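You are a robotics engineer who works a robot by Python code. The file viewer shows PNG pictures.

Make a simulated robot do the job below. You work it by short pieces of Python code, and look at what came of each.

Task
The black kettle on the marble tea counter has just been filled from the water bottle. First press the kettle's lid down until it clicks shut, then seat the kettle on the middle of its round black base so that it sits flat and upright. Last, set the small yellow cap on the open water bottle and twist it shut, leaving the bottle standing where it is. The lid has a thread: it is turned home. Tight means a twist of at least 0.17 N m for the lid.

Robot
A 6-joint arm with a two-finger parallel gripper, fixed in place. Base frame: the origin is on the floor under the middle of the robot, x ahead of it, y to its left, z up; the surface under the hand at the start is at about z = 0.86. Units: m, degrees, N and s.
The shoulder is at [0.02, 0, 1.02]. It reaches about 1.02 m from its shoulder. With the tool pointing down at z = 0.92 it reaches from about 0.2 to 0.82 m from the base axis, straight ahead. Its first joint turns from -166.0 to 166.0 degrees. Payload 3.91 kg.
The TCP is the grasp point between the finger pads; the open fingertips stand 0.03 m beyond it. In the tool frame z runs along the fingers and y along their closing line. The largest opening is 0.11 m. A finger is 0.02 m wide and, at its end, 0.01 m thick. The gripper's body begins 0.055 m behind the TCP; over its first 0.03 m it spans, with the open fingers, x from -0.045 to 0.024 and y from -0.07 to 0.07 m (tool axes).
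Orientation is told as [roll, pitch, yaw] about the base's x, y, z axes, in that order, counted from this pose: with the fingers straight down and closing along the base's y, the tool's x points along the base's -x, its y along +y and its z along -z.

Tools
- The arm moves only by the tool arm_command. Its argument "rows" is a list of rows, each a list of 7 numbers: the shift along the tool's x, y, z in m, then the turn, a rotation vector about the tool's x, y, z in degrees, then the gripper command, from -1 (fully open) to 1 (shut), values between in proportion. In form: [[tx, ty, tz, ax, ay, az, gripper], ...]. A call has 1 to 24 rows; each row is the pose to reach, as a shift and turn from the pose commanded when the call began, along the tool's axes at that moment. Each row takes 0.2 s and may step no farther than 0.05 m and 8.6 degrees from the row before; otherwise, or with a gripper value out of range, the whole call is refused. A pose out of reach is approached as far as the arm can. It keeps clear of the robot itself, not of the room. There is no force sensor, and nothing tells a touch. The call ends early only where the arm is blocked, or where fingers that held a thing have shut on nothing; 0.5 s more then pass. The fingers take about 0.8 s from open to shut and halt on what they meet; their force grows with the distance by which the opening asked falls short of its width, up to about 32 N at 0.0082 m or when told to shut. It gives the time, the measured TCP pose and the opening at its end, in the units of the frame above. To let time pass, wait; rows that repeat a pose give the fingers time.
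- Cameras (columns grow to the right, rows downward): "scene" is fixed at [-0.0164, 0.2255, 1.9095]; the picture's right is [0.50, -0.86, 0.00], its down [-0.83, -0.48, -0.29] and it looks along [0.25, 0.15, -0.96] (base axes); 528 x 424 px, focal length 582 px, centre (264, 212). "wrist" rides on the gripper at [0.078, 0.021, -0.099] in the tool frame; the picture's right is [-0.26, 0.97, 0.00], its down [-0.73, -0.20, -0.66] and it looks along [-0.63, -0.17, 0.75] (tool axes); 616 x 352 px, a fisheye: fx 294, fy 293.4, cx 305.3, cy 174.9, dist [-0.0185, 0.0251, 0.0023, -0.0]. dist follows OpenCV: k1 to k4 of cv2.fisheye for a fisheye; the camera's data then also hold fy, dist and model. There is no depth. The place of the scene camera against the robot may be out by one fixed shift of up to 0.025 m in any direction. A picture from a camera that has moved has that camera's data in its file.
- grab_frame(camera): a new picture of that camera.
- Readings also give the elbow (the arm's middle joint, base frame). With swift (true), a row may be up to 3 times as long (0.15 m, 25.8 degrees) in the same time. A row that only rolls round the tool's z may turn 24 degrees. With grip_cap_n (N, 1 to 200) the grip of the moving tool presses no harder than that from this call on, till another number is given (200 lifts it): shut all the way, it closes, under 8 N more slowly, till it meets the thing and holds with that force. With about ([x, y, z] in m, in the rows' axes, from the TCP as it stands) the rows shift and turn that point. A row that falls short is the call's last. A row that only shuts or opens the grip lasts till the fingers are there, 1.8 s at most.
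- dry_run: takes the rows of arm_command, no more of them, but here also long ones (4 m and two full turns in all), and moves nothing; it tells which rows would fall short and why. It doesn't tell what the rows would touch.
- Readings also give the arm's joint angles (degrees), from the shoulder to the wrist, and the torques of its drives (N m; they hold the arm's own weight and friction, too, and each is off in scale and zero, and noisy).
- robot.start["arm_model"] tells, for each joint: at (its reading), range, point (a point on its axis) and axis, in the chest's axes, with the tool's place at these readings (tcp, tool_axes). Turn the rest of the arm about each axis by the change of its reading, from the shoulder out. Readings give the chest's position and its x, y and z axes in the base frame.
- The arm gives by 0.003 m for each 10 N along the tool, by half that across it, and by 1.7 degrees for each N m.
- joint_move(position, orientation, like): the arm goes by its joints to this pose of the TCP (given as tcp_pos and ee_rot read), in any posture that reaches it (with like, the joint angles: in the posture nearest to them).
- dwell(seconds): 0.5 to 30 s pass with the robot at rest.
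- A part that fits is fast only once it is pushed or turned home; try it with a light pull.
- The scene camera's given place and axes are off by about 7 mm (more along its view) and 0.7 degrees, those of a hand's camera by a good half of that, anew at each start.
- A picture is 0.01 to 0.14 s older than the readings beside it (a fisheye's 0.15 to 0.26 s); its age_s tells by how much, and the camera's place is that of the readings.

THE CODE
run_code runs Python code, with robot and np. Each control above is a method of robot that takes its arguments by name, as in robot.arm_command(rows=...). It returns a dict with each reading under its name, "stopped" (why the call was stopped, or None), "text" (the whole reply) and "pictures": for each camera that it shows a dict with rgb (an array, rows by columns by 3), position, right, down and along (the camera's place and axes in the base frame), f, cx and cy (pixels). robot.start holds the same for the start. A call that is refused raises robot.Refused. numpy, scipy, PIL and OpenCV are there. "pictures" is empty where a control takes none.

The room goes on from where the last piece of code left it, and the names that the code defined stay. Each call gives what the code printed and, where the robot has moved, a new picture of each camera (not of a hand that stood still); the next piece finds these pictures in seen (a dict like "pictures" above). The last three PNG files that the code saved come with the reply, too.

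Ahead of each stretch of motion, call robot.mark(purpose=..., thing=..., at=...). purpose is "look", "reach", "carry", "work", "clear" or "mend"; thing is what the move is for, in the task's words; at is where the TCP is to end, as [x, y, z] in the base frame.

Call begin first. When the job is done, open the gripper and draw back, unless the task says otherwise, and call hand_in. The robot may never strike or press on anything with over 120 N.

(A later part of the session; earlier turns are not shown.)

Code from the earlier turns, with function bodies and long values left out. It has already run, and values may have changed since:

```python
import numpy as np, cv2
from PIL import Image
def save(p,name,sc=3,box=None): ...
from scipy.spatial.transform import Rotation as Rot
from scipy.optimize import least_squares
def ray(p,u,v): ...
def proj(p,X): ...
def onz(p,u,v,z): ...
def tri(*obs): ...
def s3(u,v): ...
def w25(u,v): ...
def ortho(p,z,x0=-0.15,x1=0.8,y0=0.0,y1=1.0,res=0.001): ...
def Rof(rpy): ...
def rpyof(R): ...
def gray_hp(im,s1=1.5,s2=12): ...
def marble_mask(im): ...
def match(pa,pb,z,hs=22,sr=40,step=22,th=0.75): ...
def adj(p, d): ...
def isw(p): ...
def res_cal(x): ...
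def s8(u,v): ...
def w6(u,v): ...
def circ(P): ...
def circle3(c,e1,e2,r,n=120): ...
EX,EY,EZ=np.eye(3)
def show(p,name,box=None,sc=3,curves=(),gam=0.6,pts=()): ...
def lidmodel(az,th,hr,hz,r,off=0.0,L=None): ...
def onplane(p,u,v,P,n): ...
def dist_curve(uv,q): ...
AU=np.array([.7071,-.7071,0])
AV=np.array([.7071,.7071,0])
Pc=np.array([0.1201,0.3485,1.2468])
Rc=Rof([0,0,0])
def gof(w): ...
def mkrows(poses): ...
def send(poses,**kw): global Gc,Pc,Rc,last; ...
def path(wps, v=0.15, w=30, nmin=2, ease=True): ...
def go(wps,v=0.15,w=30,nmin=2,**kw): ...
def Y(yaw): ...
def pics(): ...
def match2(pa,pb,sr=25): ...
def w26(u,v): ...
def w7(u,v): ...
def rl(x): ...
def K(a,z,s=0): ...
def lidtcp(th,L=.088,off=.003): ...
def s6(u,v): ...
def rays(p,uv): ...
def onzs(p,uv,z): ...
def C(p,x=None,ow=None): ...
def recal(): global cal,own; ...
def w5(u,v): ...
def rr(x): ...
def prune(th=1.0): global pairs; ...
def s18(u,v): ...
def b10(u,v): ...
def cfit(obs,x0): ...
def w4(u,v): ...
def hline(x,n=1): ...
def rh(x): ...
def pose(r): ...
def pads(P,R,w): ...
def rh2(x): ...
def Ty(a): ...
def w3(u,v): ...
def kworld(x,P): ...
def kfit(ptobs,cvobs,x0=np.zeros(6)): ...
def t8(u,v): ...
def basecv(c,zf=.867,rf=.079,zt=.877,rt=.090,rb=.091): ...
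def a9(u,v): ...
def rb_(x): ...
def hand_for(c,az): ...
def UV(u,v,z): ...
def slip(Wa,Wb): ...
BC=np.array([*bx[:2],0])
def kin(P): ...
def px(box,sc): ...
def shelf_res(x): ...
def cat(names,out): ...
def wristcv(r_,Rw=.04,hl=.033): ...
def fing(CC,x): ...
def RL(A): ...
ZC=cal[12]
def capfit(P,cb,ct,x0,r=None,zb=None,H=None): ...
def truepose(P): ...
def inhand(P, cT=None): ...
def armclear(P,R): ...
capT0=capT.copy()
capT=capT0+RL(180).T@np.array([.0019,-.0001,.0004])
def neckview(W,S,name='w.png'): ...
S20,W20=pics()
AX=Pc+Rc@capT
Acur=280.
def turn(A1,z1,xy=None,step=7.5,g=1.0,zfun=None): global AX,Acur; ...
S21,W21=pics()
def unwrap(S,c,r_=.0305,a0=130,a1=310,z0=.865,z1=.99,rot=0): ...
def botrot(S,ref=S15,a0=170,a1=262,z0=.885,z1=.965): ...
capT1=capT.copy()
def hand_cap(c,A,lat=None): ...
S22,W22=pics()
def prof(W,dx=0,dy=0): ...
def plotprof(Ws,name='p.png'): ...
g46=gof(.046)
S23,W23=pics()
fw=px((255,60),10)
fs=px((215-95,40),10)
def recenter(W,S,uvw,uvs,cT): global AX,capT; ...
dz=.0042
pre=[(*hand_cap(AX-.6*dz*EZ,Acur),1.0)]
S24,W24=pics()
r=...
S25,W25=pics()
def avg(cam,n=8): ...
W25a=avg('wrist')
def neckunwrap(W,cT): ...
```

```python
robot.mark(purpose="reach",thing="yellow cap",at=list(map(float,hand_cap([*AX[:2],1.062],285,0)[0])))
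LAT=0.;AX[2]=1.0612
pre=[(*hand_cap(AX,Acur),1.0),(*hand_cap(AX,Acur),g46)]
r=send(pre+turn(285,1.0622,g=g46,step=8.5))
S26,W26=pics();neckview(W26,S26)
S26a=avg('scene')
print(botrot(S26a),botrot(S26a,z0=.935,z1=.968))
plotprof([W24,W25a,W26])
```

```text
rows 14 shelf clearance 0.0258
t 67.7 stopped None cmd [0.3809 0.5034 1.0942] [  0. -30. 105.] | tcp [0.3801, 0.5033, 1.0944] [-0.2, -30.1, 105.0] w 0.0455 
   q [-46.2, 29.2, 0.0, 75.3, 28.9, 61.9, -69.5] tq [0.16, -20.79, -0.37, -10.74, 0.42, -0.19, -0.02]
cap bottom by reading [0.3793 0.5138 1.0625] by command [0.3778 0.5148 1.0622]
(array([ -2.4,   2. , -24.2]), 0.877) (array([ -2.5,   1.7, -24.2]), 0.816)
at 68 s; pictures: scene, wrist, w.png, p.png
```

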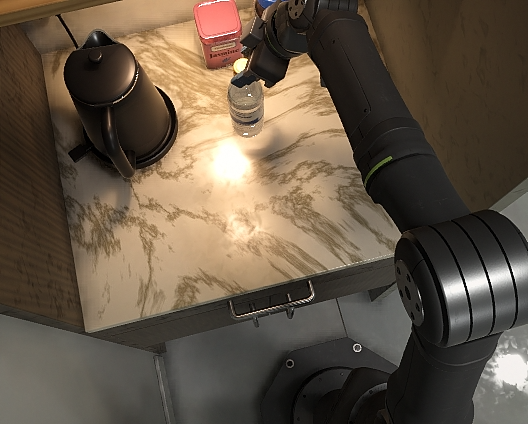

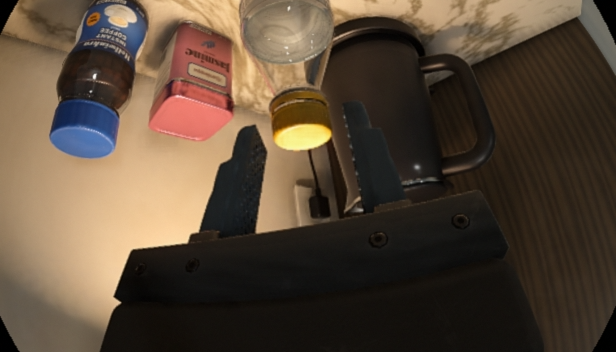

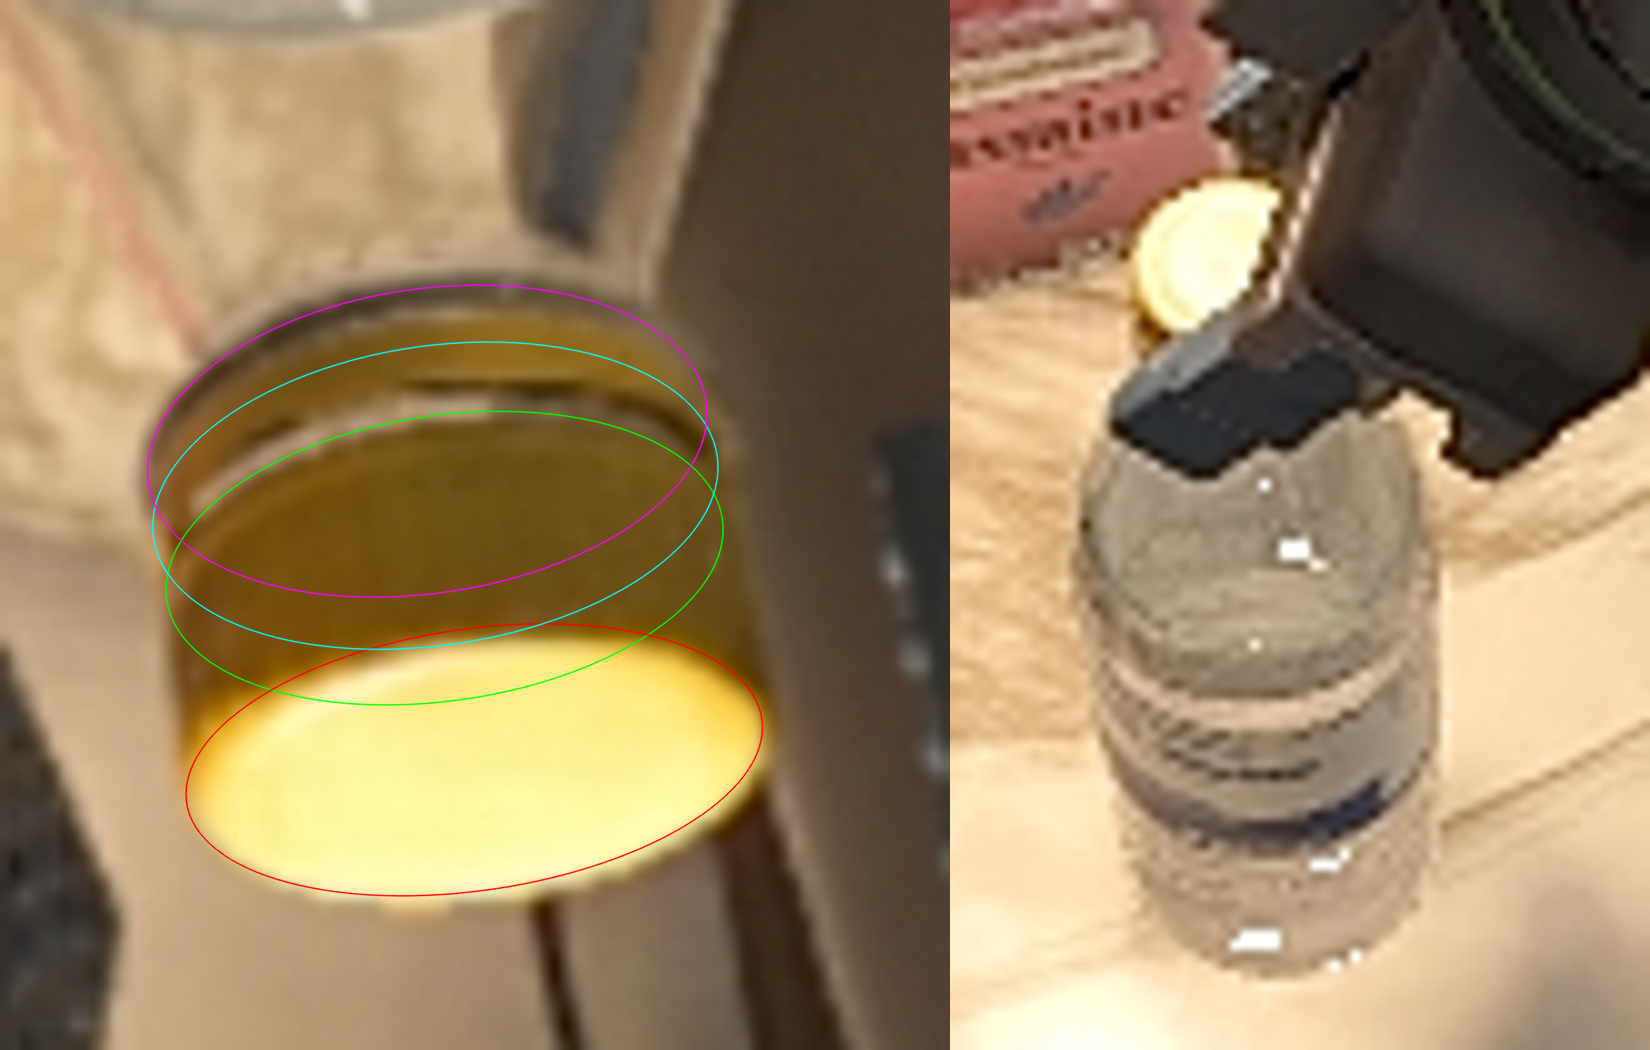

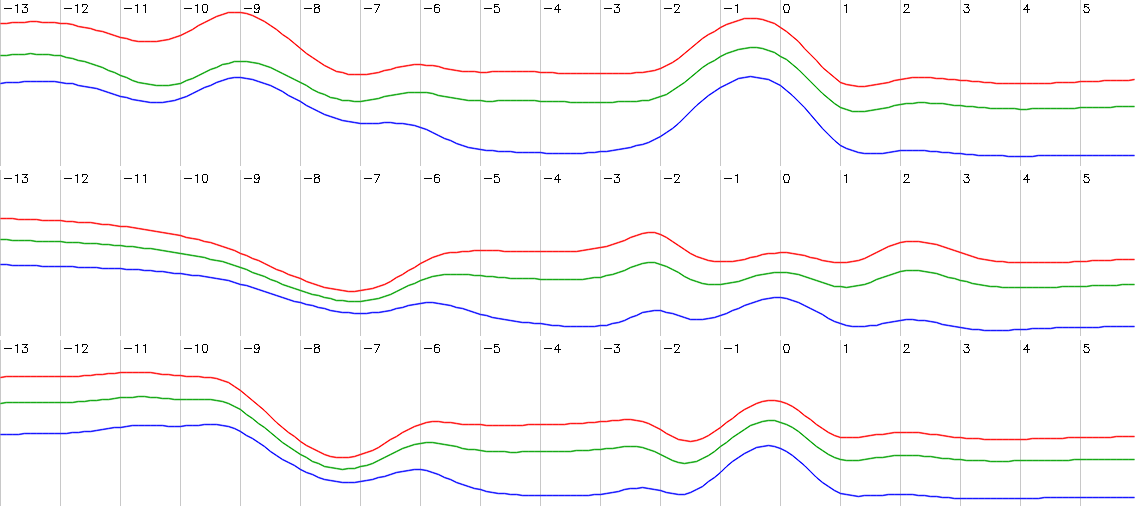

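```python
recenter(W26,S26,(480,768),(1225,265),capT0)
assert np.linalg.norm(AX-[.3778,.5148,1.0622])<.003
r=send([(*hand_cap(AX,Acur),gof(.036)),(*hand_cap(AX,Acur),1.0)])
ZCAP=AX[2]
robot.mark(purpose="mend",thing="water bottle",at=list(map(float,hand_cap(AX,307)[0])))
r=send(turn(307,AX[2]+.0002,step=6))
S27=avg('scene',4);print(botrot(S27),botrot(S27,z0=.935,z1=.968))
robot.mark(purpose="work",thing="yellow cap",at=list(map(float,hand_cap(AX,293)[0])))
ps=[(*hand_cap(AX-.008*t*EZ,Acur,.0015*t),1.0) for t in(.25,.55,.85,1)];LAT=.0015;AX[2]-=.008
r=send(ps)
S28,W28=pics();neckview(W28,S28);print(botrot(S28))
```

```text
cap top [0.3788 0.5148 1.0741] [0.0002, 0.0002]
cap in hand [ 1.0538  0.1289 -0.6318]
AX [0.3774 0.5158 1.0616]
t 68.6 stopped None cmd [0.3805 0.5043 1.0935] [  0. -30. 105.] | tcp [0.38, 0.5052, 1.0934] [-0.2, -30.1, 105.0] w 0.0304 
   q [-46.4, 29.3, 0.0, 75.3, 28.9, 61.7, -69.4] tq [-0.2, -21.22, -0.56, -10.55, 0.42, -0.08, 0.02]
rows 6 shelf clearance 0.0143
t 70.2 stopped None cmd [0.3846 0.5063 1.0937] [  0. -30. 127.] | tcp [0.3844, 0.5059, 1.0945] [-0.1, -30.1, 126.9] w 0.0304 
   q [-44.9, 34.8, 0.0, 67.0, 30.8, 75.8, -89.2] tq [0.17, -23.5, -0.56, -10.93, 0.69, -0.12, -0.04]
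(array([-1.3,  1. , -3.2]), 0.915) (array([-1.4,  0.9, -3.3]), 0.863)
t 71.1 stopped None cmd [0.3837 0.5075 1.0857] [  0. -30. 127.] | tcp [0.384, 0.5059, 1.0944] [-0.3, -30.2, 127.1] w 0.0304 
   q [-44.9, 34.8, 0.0, 67.1, 31.0, 75.6, -89.4] tq [-0.42, -12.54, -0.38, -3.79, -0.77, -0.64, -0.14]
cap bottom by reading [0.3787 0.5155 1.0619] by command [0.3765 0.517  1.0538]
(array([-1.3,  0.9, -2.7]), 0.914)
at 71 s; pictures: scene, wrist, w.png
```

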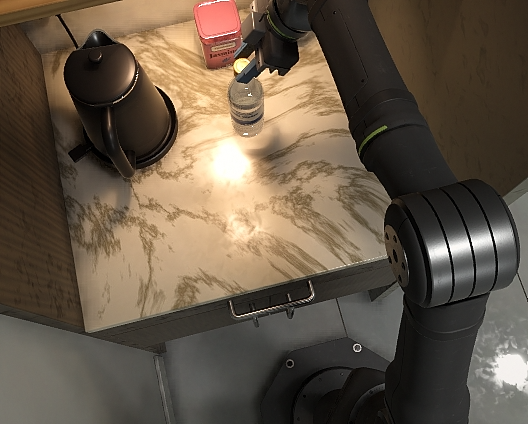

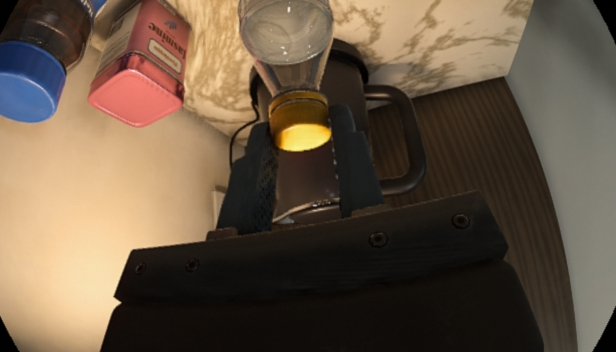

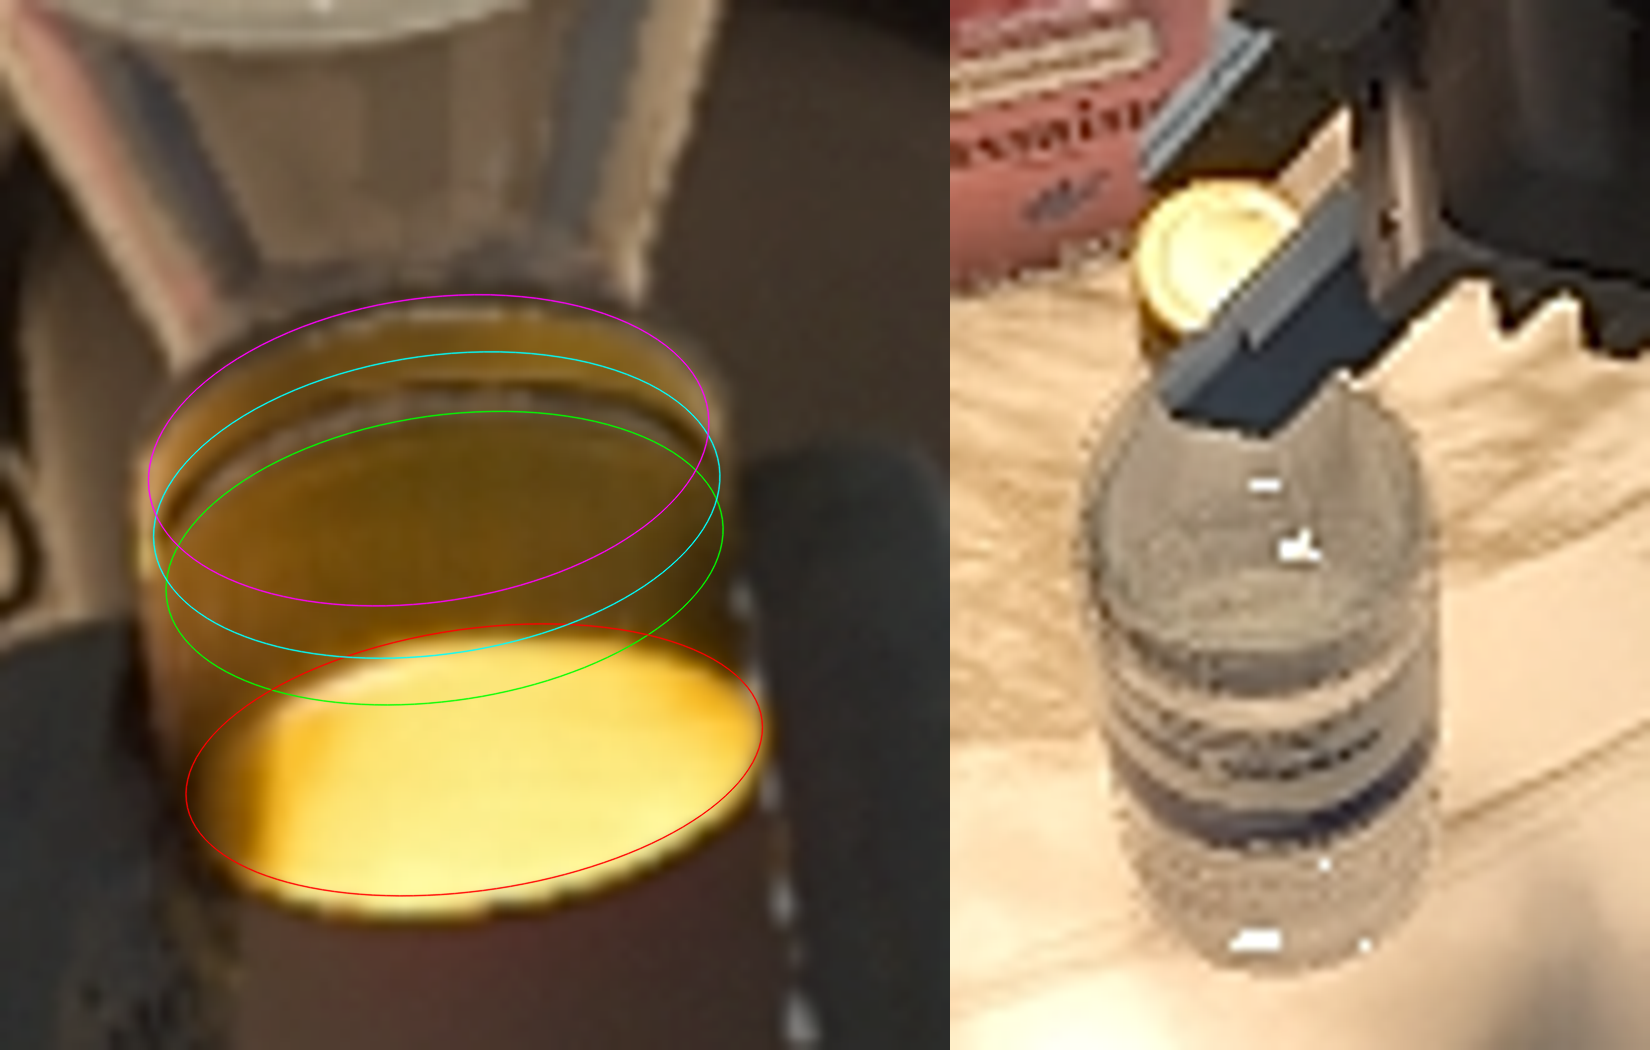

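```python
r=send(turn(292,AX[2]-.0001,step=3.5))
S29,W29=pics();neckview(W29,S29);S29a=avg('scene',4);print(botrot(S29a),botrot(S29a,z0=.935,z1=.968))
```

```text
rows 7 shelf clearance 0.0218
t 72.8 stopped None cmd [0.3813 0.5062 1.0856] [ -0. -30. 112.] | tcp [0.3823, 0.5063, 1.0934] [-0.3, -30.3, 112.6] w 0.0304 
   q [-45.7, 31.3, 0.0, 72.4, 30.3, 66.5, -76.9] tq [-0.29, -12.04, -0.48, -3.5, -0.9, 0.19, 0.12]
cap bottom by reading [0.378  0.5172 1.0624] by command [0.3769 0.5172 1.0537]
(array([ -1.6,   2.6, -11.7]), 0.902) (array([ -1.7,   2.3, -13. ]), 0.861)
at 73 s; pictures: scene, wrist, w.png
```

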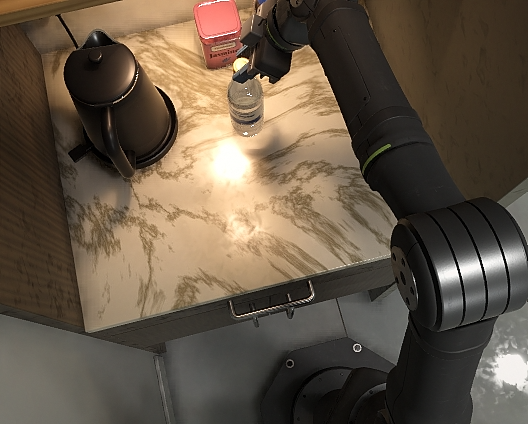

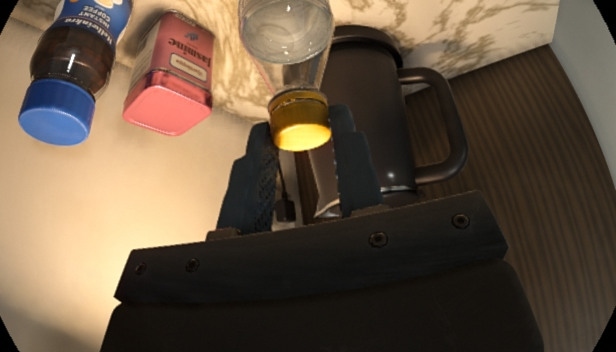

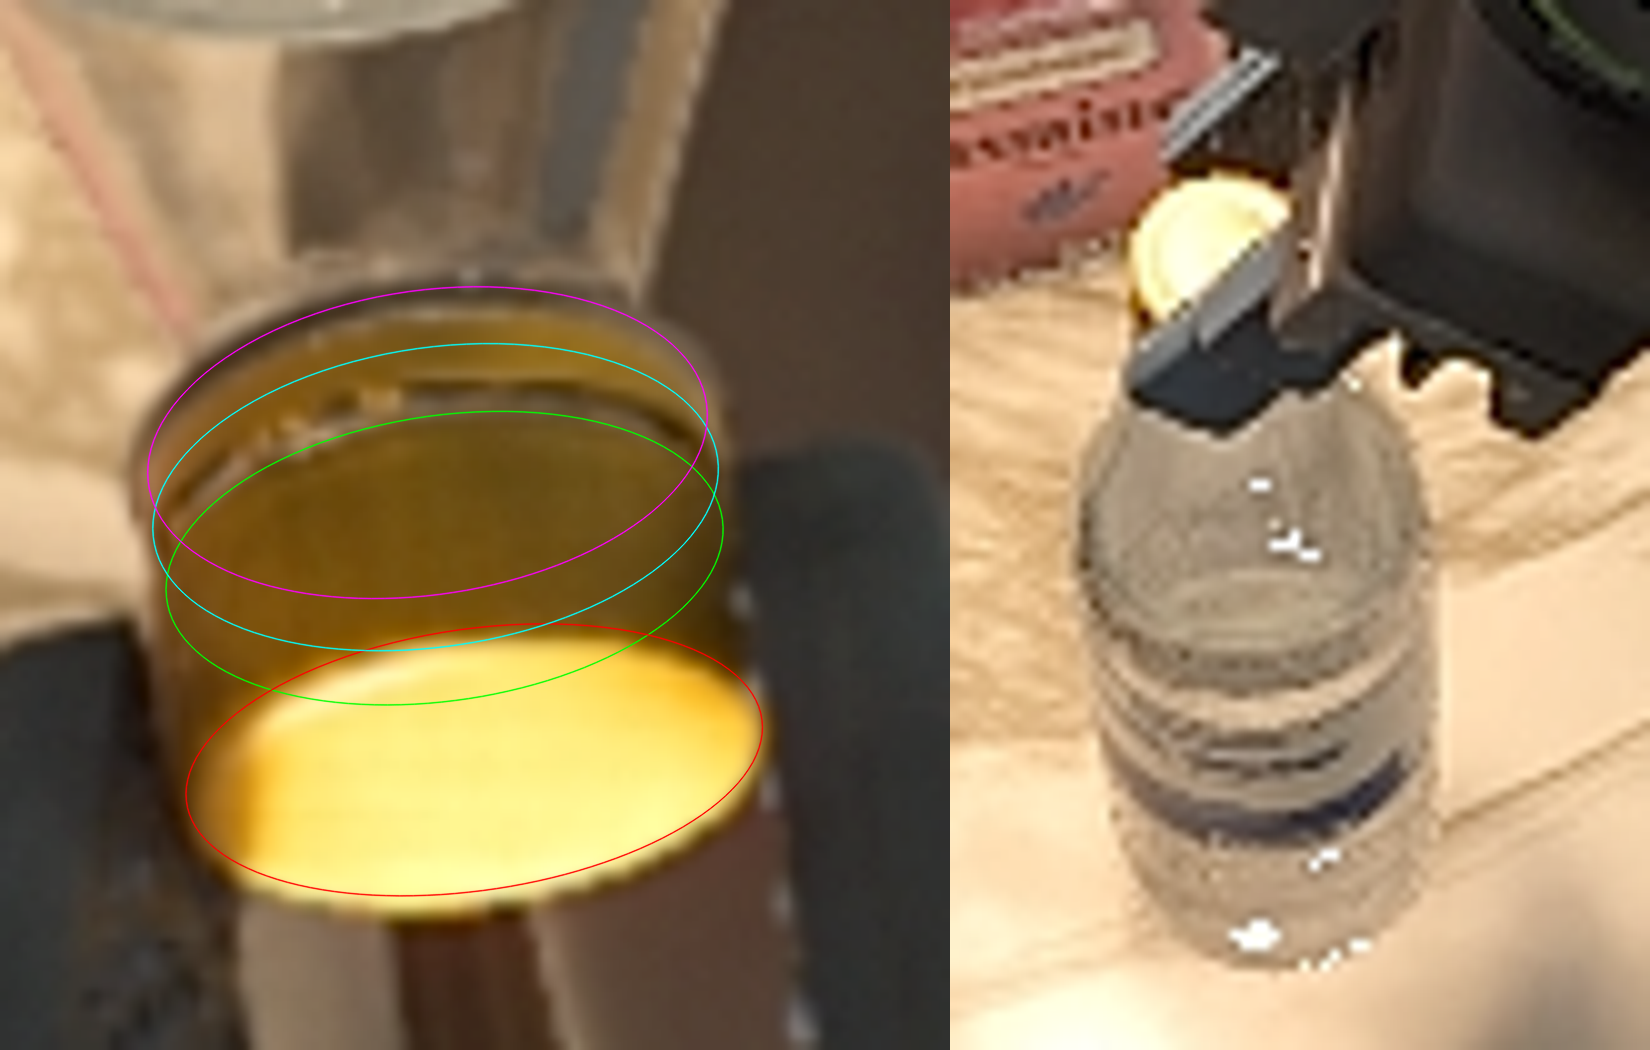

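```python
pre=[(*hand_cap(AX-.0033*t*EZ,Acur,.0015+.0004*t),1.0) for t in(.5,1)];LAT=.0019;AX[2]-=.0033
r=send(pre+turn(283.5,AX[2],step=3))
S30,W30=pics();neckview(W30,S30);S30a=avg('scene',4);print(botrot(S30a),botrot(S30a,z0=.935,z1=.968))
```

```text
rows 5 shelf clearance 0.0328
t 74.5 stopped None cmd [0.3798 0.5061 1.0823] [  0.  -30.  103.5] | tcp [0.3798, 0.5057, 1.093] [-0.2, -30.3, 104.2] w 0.0304 
   q [-46.5, 29.4, 0.0, 75.4, 29.2, 61.1, -68.8] tq [-0.51, -7.56, -0.4, -0.5, -1.42, 0.17, 0.11]
cap bottom by reading [0.3797 0.5166 1.0612] by command [0.377  0.5176 1.0504]
(array([ -1.9,   2.8, -16.4]), 0.9) (array([ -2. ,   2.5, -17.1]), 0.845)
at 74 s; pictures: scene, wrist, w.png
```

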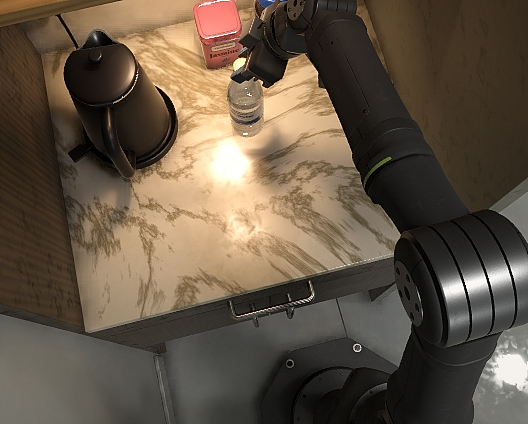

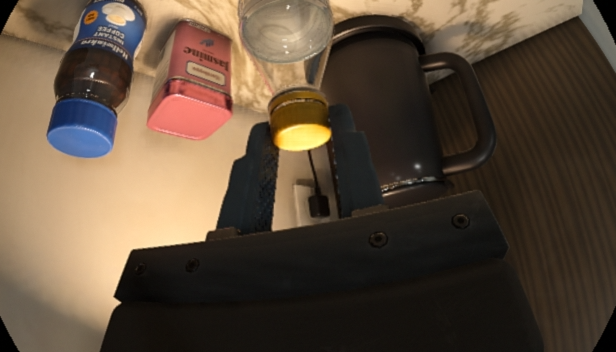

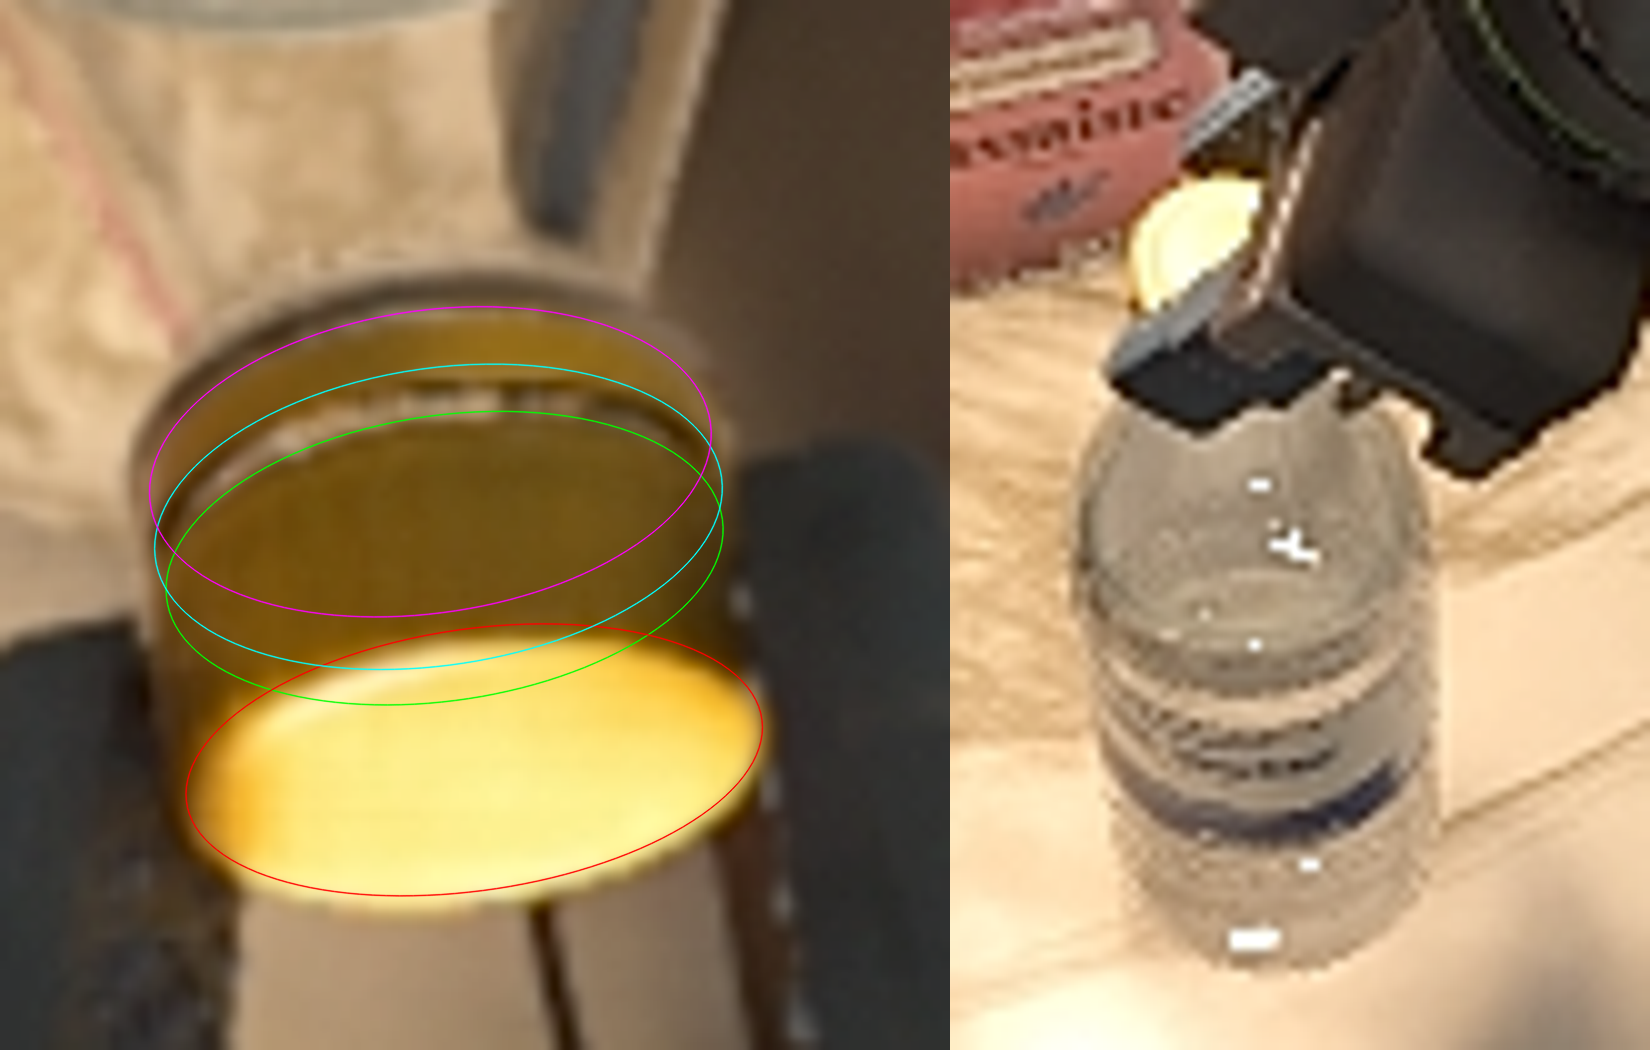

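```python
W30a=avg('wrist');r30=last
def camrots(n=6):
    return Rot.from_matrix([truepose(robot.grab_frame(camera='wrist')['pictures']['wrist'])[1] for _ in range(n)])
ra=camrots()
robot.mark(purpose="clear",thing="yellow cap",at=[0.345,0.385,1.13])
ps=[(*hand_cap(AX+.0105*t*EZ,Acur,.0019-.0012*t),1.0) for t in(.25,.6,.9,1)];LAT=.0007;AX[2]+=.0105
r=send(ps+[(*hand_cap(AX,Acur),gof(.06))])
S31=avg('scene');W31=avg('wrist');rb=camrots()
print('spring-back by readings',Rot.from_matrix(pose(r)[1]@pose(r30)[1].T).as_rotvec(degrees=True),'by picture poses',(rb.mean()*ra.mean().inv()).as_rotvec(degrees=True))
# by the pictures themselves: features with depth from a rough model of the niche
def depth(p,uv):
    o,d=rays(p,uv);t=np.full(len(d),9.)
    for n_,c_ in((EZ,ZC),(AV,.886),(AU,-.469)):
        tt=(c_-o@n_)/(d@n_);t=np.where((tt>0)&(tt<t),tt,t)
    for c_,rad,zt in((BC,.072,1.075),(np.array([.555,.565]),.038,1.02),(np.array([.50,.64]),.042,.99)):
        q=o[:2]-c_[:2];a=(d[:,:2]**2).sum(1);b=d[:,:2]@q;D=b*b-a*(q@q-(rad+.006)**2);tt=(-b-np.sqrt(np.maximum(D,0)))/a
        t=np.where((D>0)&(tt>0)&(tt<t)&(o[2]+tt*d[:,2]<zt+.03),tt,t)
    return o+d*t[:,None]
ga,gb=[cv2.cvtColor((255*(p['rgb']/255.)**.6).astype(np.uint8),cv2.COLOR_RGB2GRAY) for p in(W30a,W31)]
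mk=np.zeros_like(ga);mk[6:185,25:590]=255;mk[0:185,190:410]=0;mk[50:175,415:505]=0;mk[20:300,545:600]=255
p0=cv2.goodFeaturesToTrack(ga,300,.01,6,mask=mk);p1,st,_=cv2.calcOpticalFlowPyrLK(ga,gb,p0,None,winSize=(15,15));p0=p0[st[:,0]>0,0];p1=p1[st[:,0]>0,0]
A=C(W30a);X=depth(A,p0.astype(float))
g=least_squares(lambda x:(proj(adj(A,x),X)-p1).ravel(),np.zeros(6),loss='soft_l1',f_scale=.1,x_scale=.001);M=np.c_[A['right'],A['down'],A['along']]
print(len(p0),'shift mm',M@g.x[:3]*1000,'turn deg',np.degrees(M@g.x[3:]),'rms',g.fun.std())
print(botrot(S31),botrot(S31,z0=.935,z1=.968));neckview(W31,S31)
```

```text
t 75.9 stopped None cmd [0.38   0.505  1.0928] [  0.  -30.  103.5] | tcp [0.379, 0.5056, 1.0914] [-0.2, -30.0, 103.8] w 0.0597 
   q [-46.6, 29.2, 0.0, 75.7, 28.7, 60.7, -68.1] tq [-0.08, -20.58, -0.47, -10.82, 0.43, -0.14, 0.0]
spring-back by readings [-0.2911 -0.0726 -0.4   ] by picture poses [-0.3369 -0.1111 -0.4835]
128 shift mm [-1.5801  0.2043 -0.1436] turn deg [-0.4948  0.1445 -0.6621] rms 3.092942520964068
(array([ -1.9,   2.6, -18. ]), 0.899) (array([ -1.9,   2.4, -18. ]), 0.849)
cap bottom by reading [0.3789 0.5165 1.0599] by command [0.3773 0.5165 1.0609]
at 76 s; pictures: scene, wrist, w.png
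```

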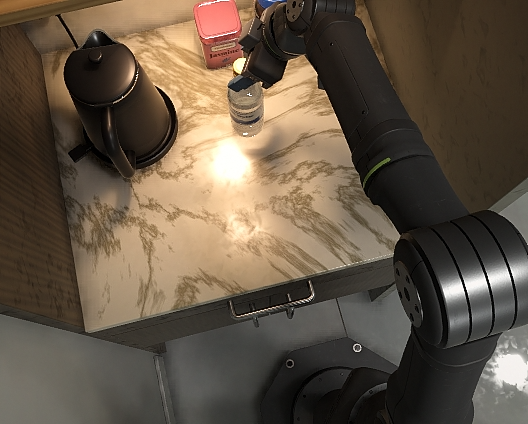

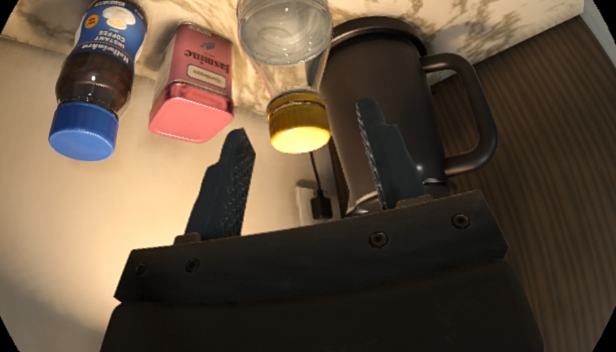

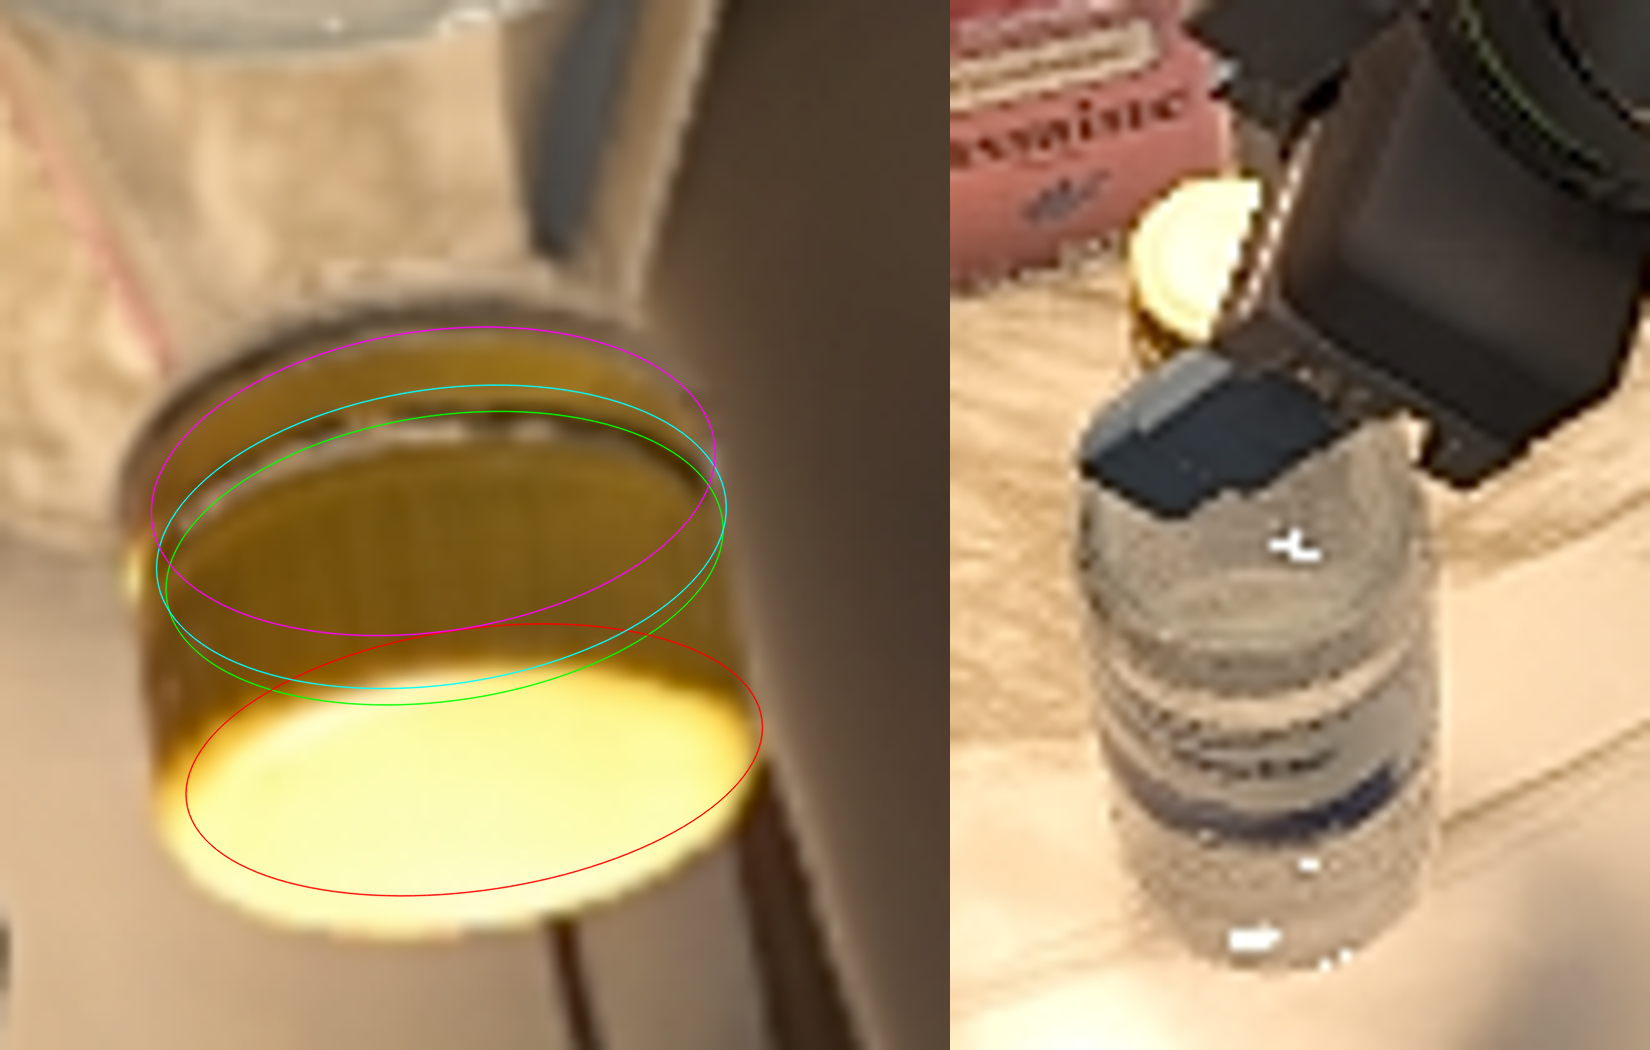

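```python
wp=[(Pc+np.array([.006,-.045,.004]),Rc,gof(.085)),(np.array([.365,.37,1.125]),Rc,-1.0)]
print([armclear(P,R)[0] for P,R,_ in path(wp,v=.11)])
robot.mark(purpose="clear",thing="yellow cap",at=[.365,.37,1.125])
r=go(wp,v=.11)
S32=avg('scene');W32=avg('wrist');print(botrot(S32))
show(S32,'s.png',(40,0,330,200),5,gam=.7)
show(W31,'k.png',(300,0,520,230),5,gam=.5)
```

```text
[np.float64(0.0292), np.float64(0.0328), np.float64(0.0385), np.float64(0.046), np.float64(0.0551), np.float64(0.066), np.float64(0.0788), np.float64(0.0899), np.float64(0.0955)]
t 78.2 stopped None cmd [0.365 0.37  1.125] [ -0.  -30.  103.5] | tcp [0.365, 0.3703, 1.1251] [-0.2, -30.2, 103.6] w 0.1076 
   q [-36.2, 14.7, 0.0, 90.2, 30.4, 65.7, -77.8] tq [-0.47, -14.46, -0.51, -10.67, 0.48, -0.07, 0.03]
(array([ -1.8,   2.7, -17.8]), 0.913)
at 78 s; pictures: scene, wrist, s.png, k.png
```

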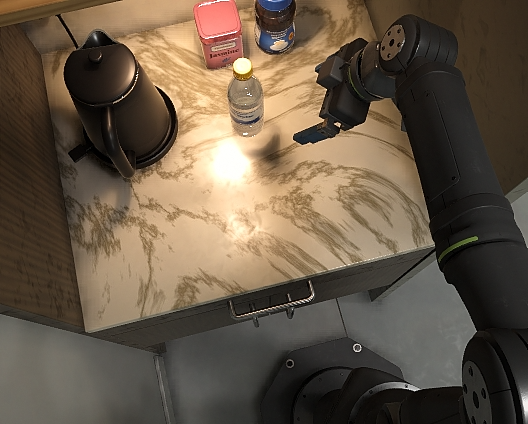

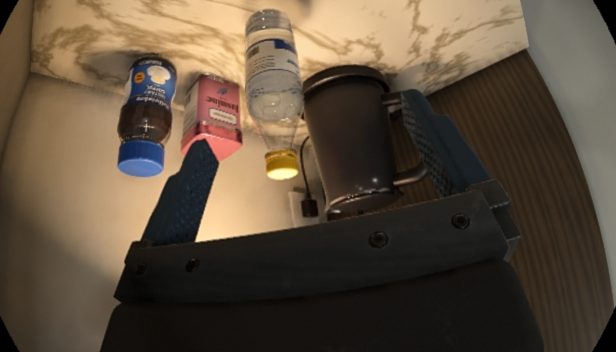

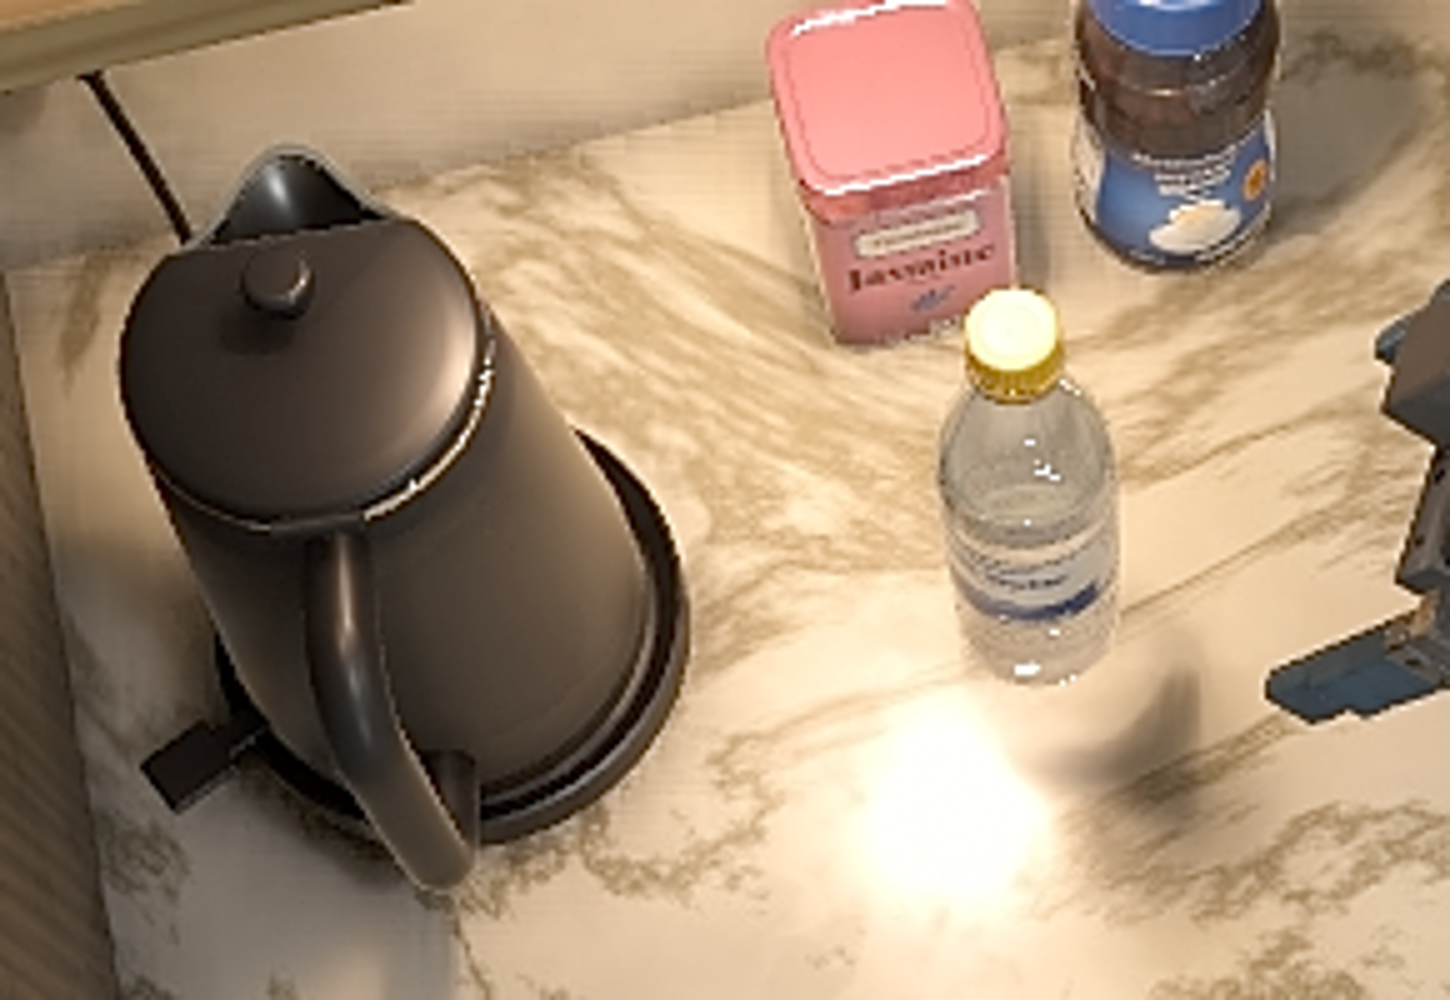

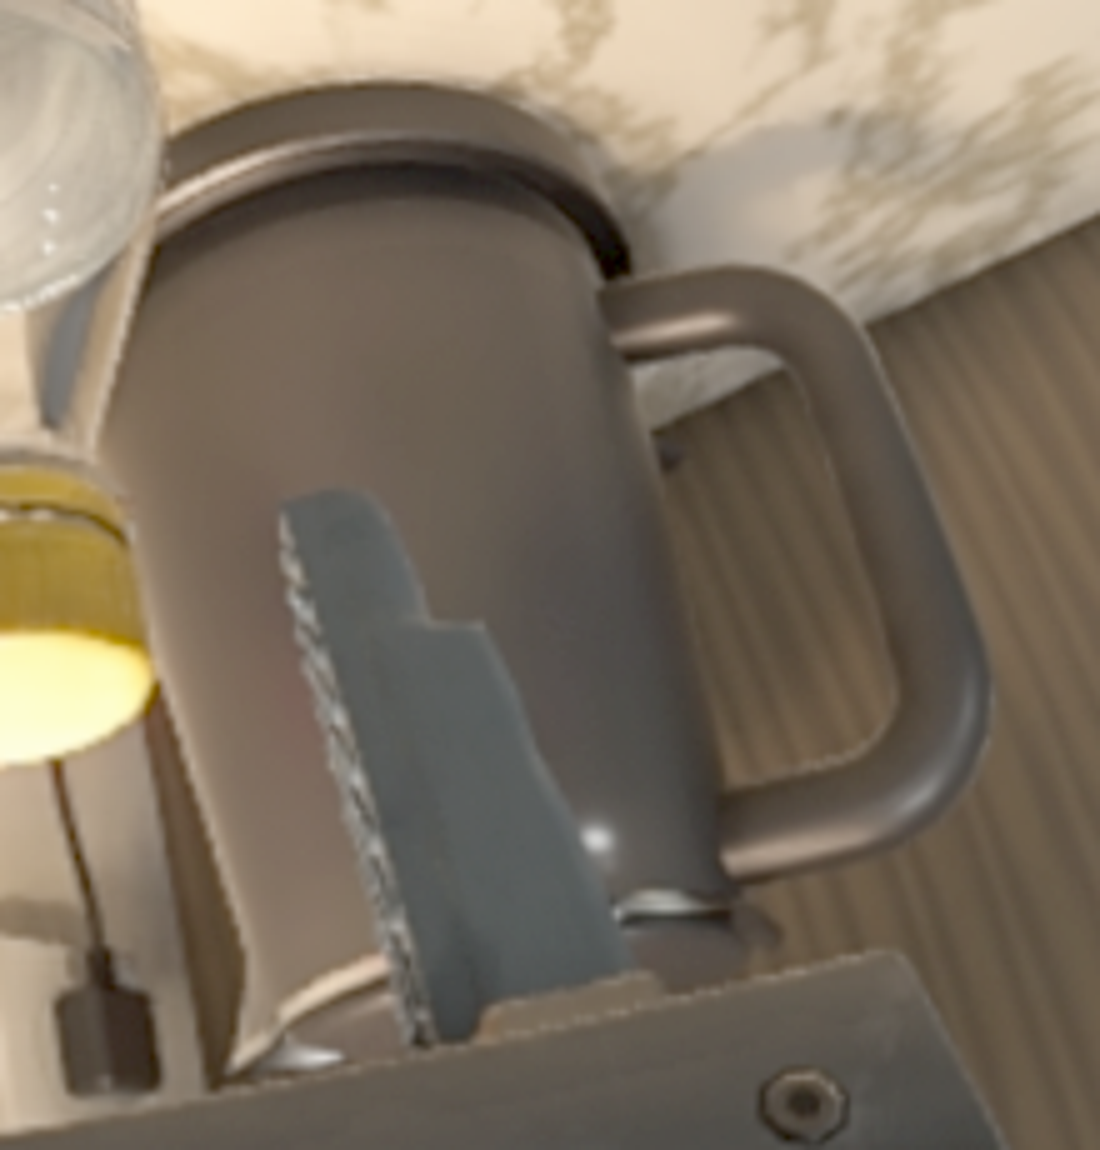

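Request:
hand_in()

```text
Handed in.
```

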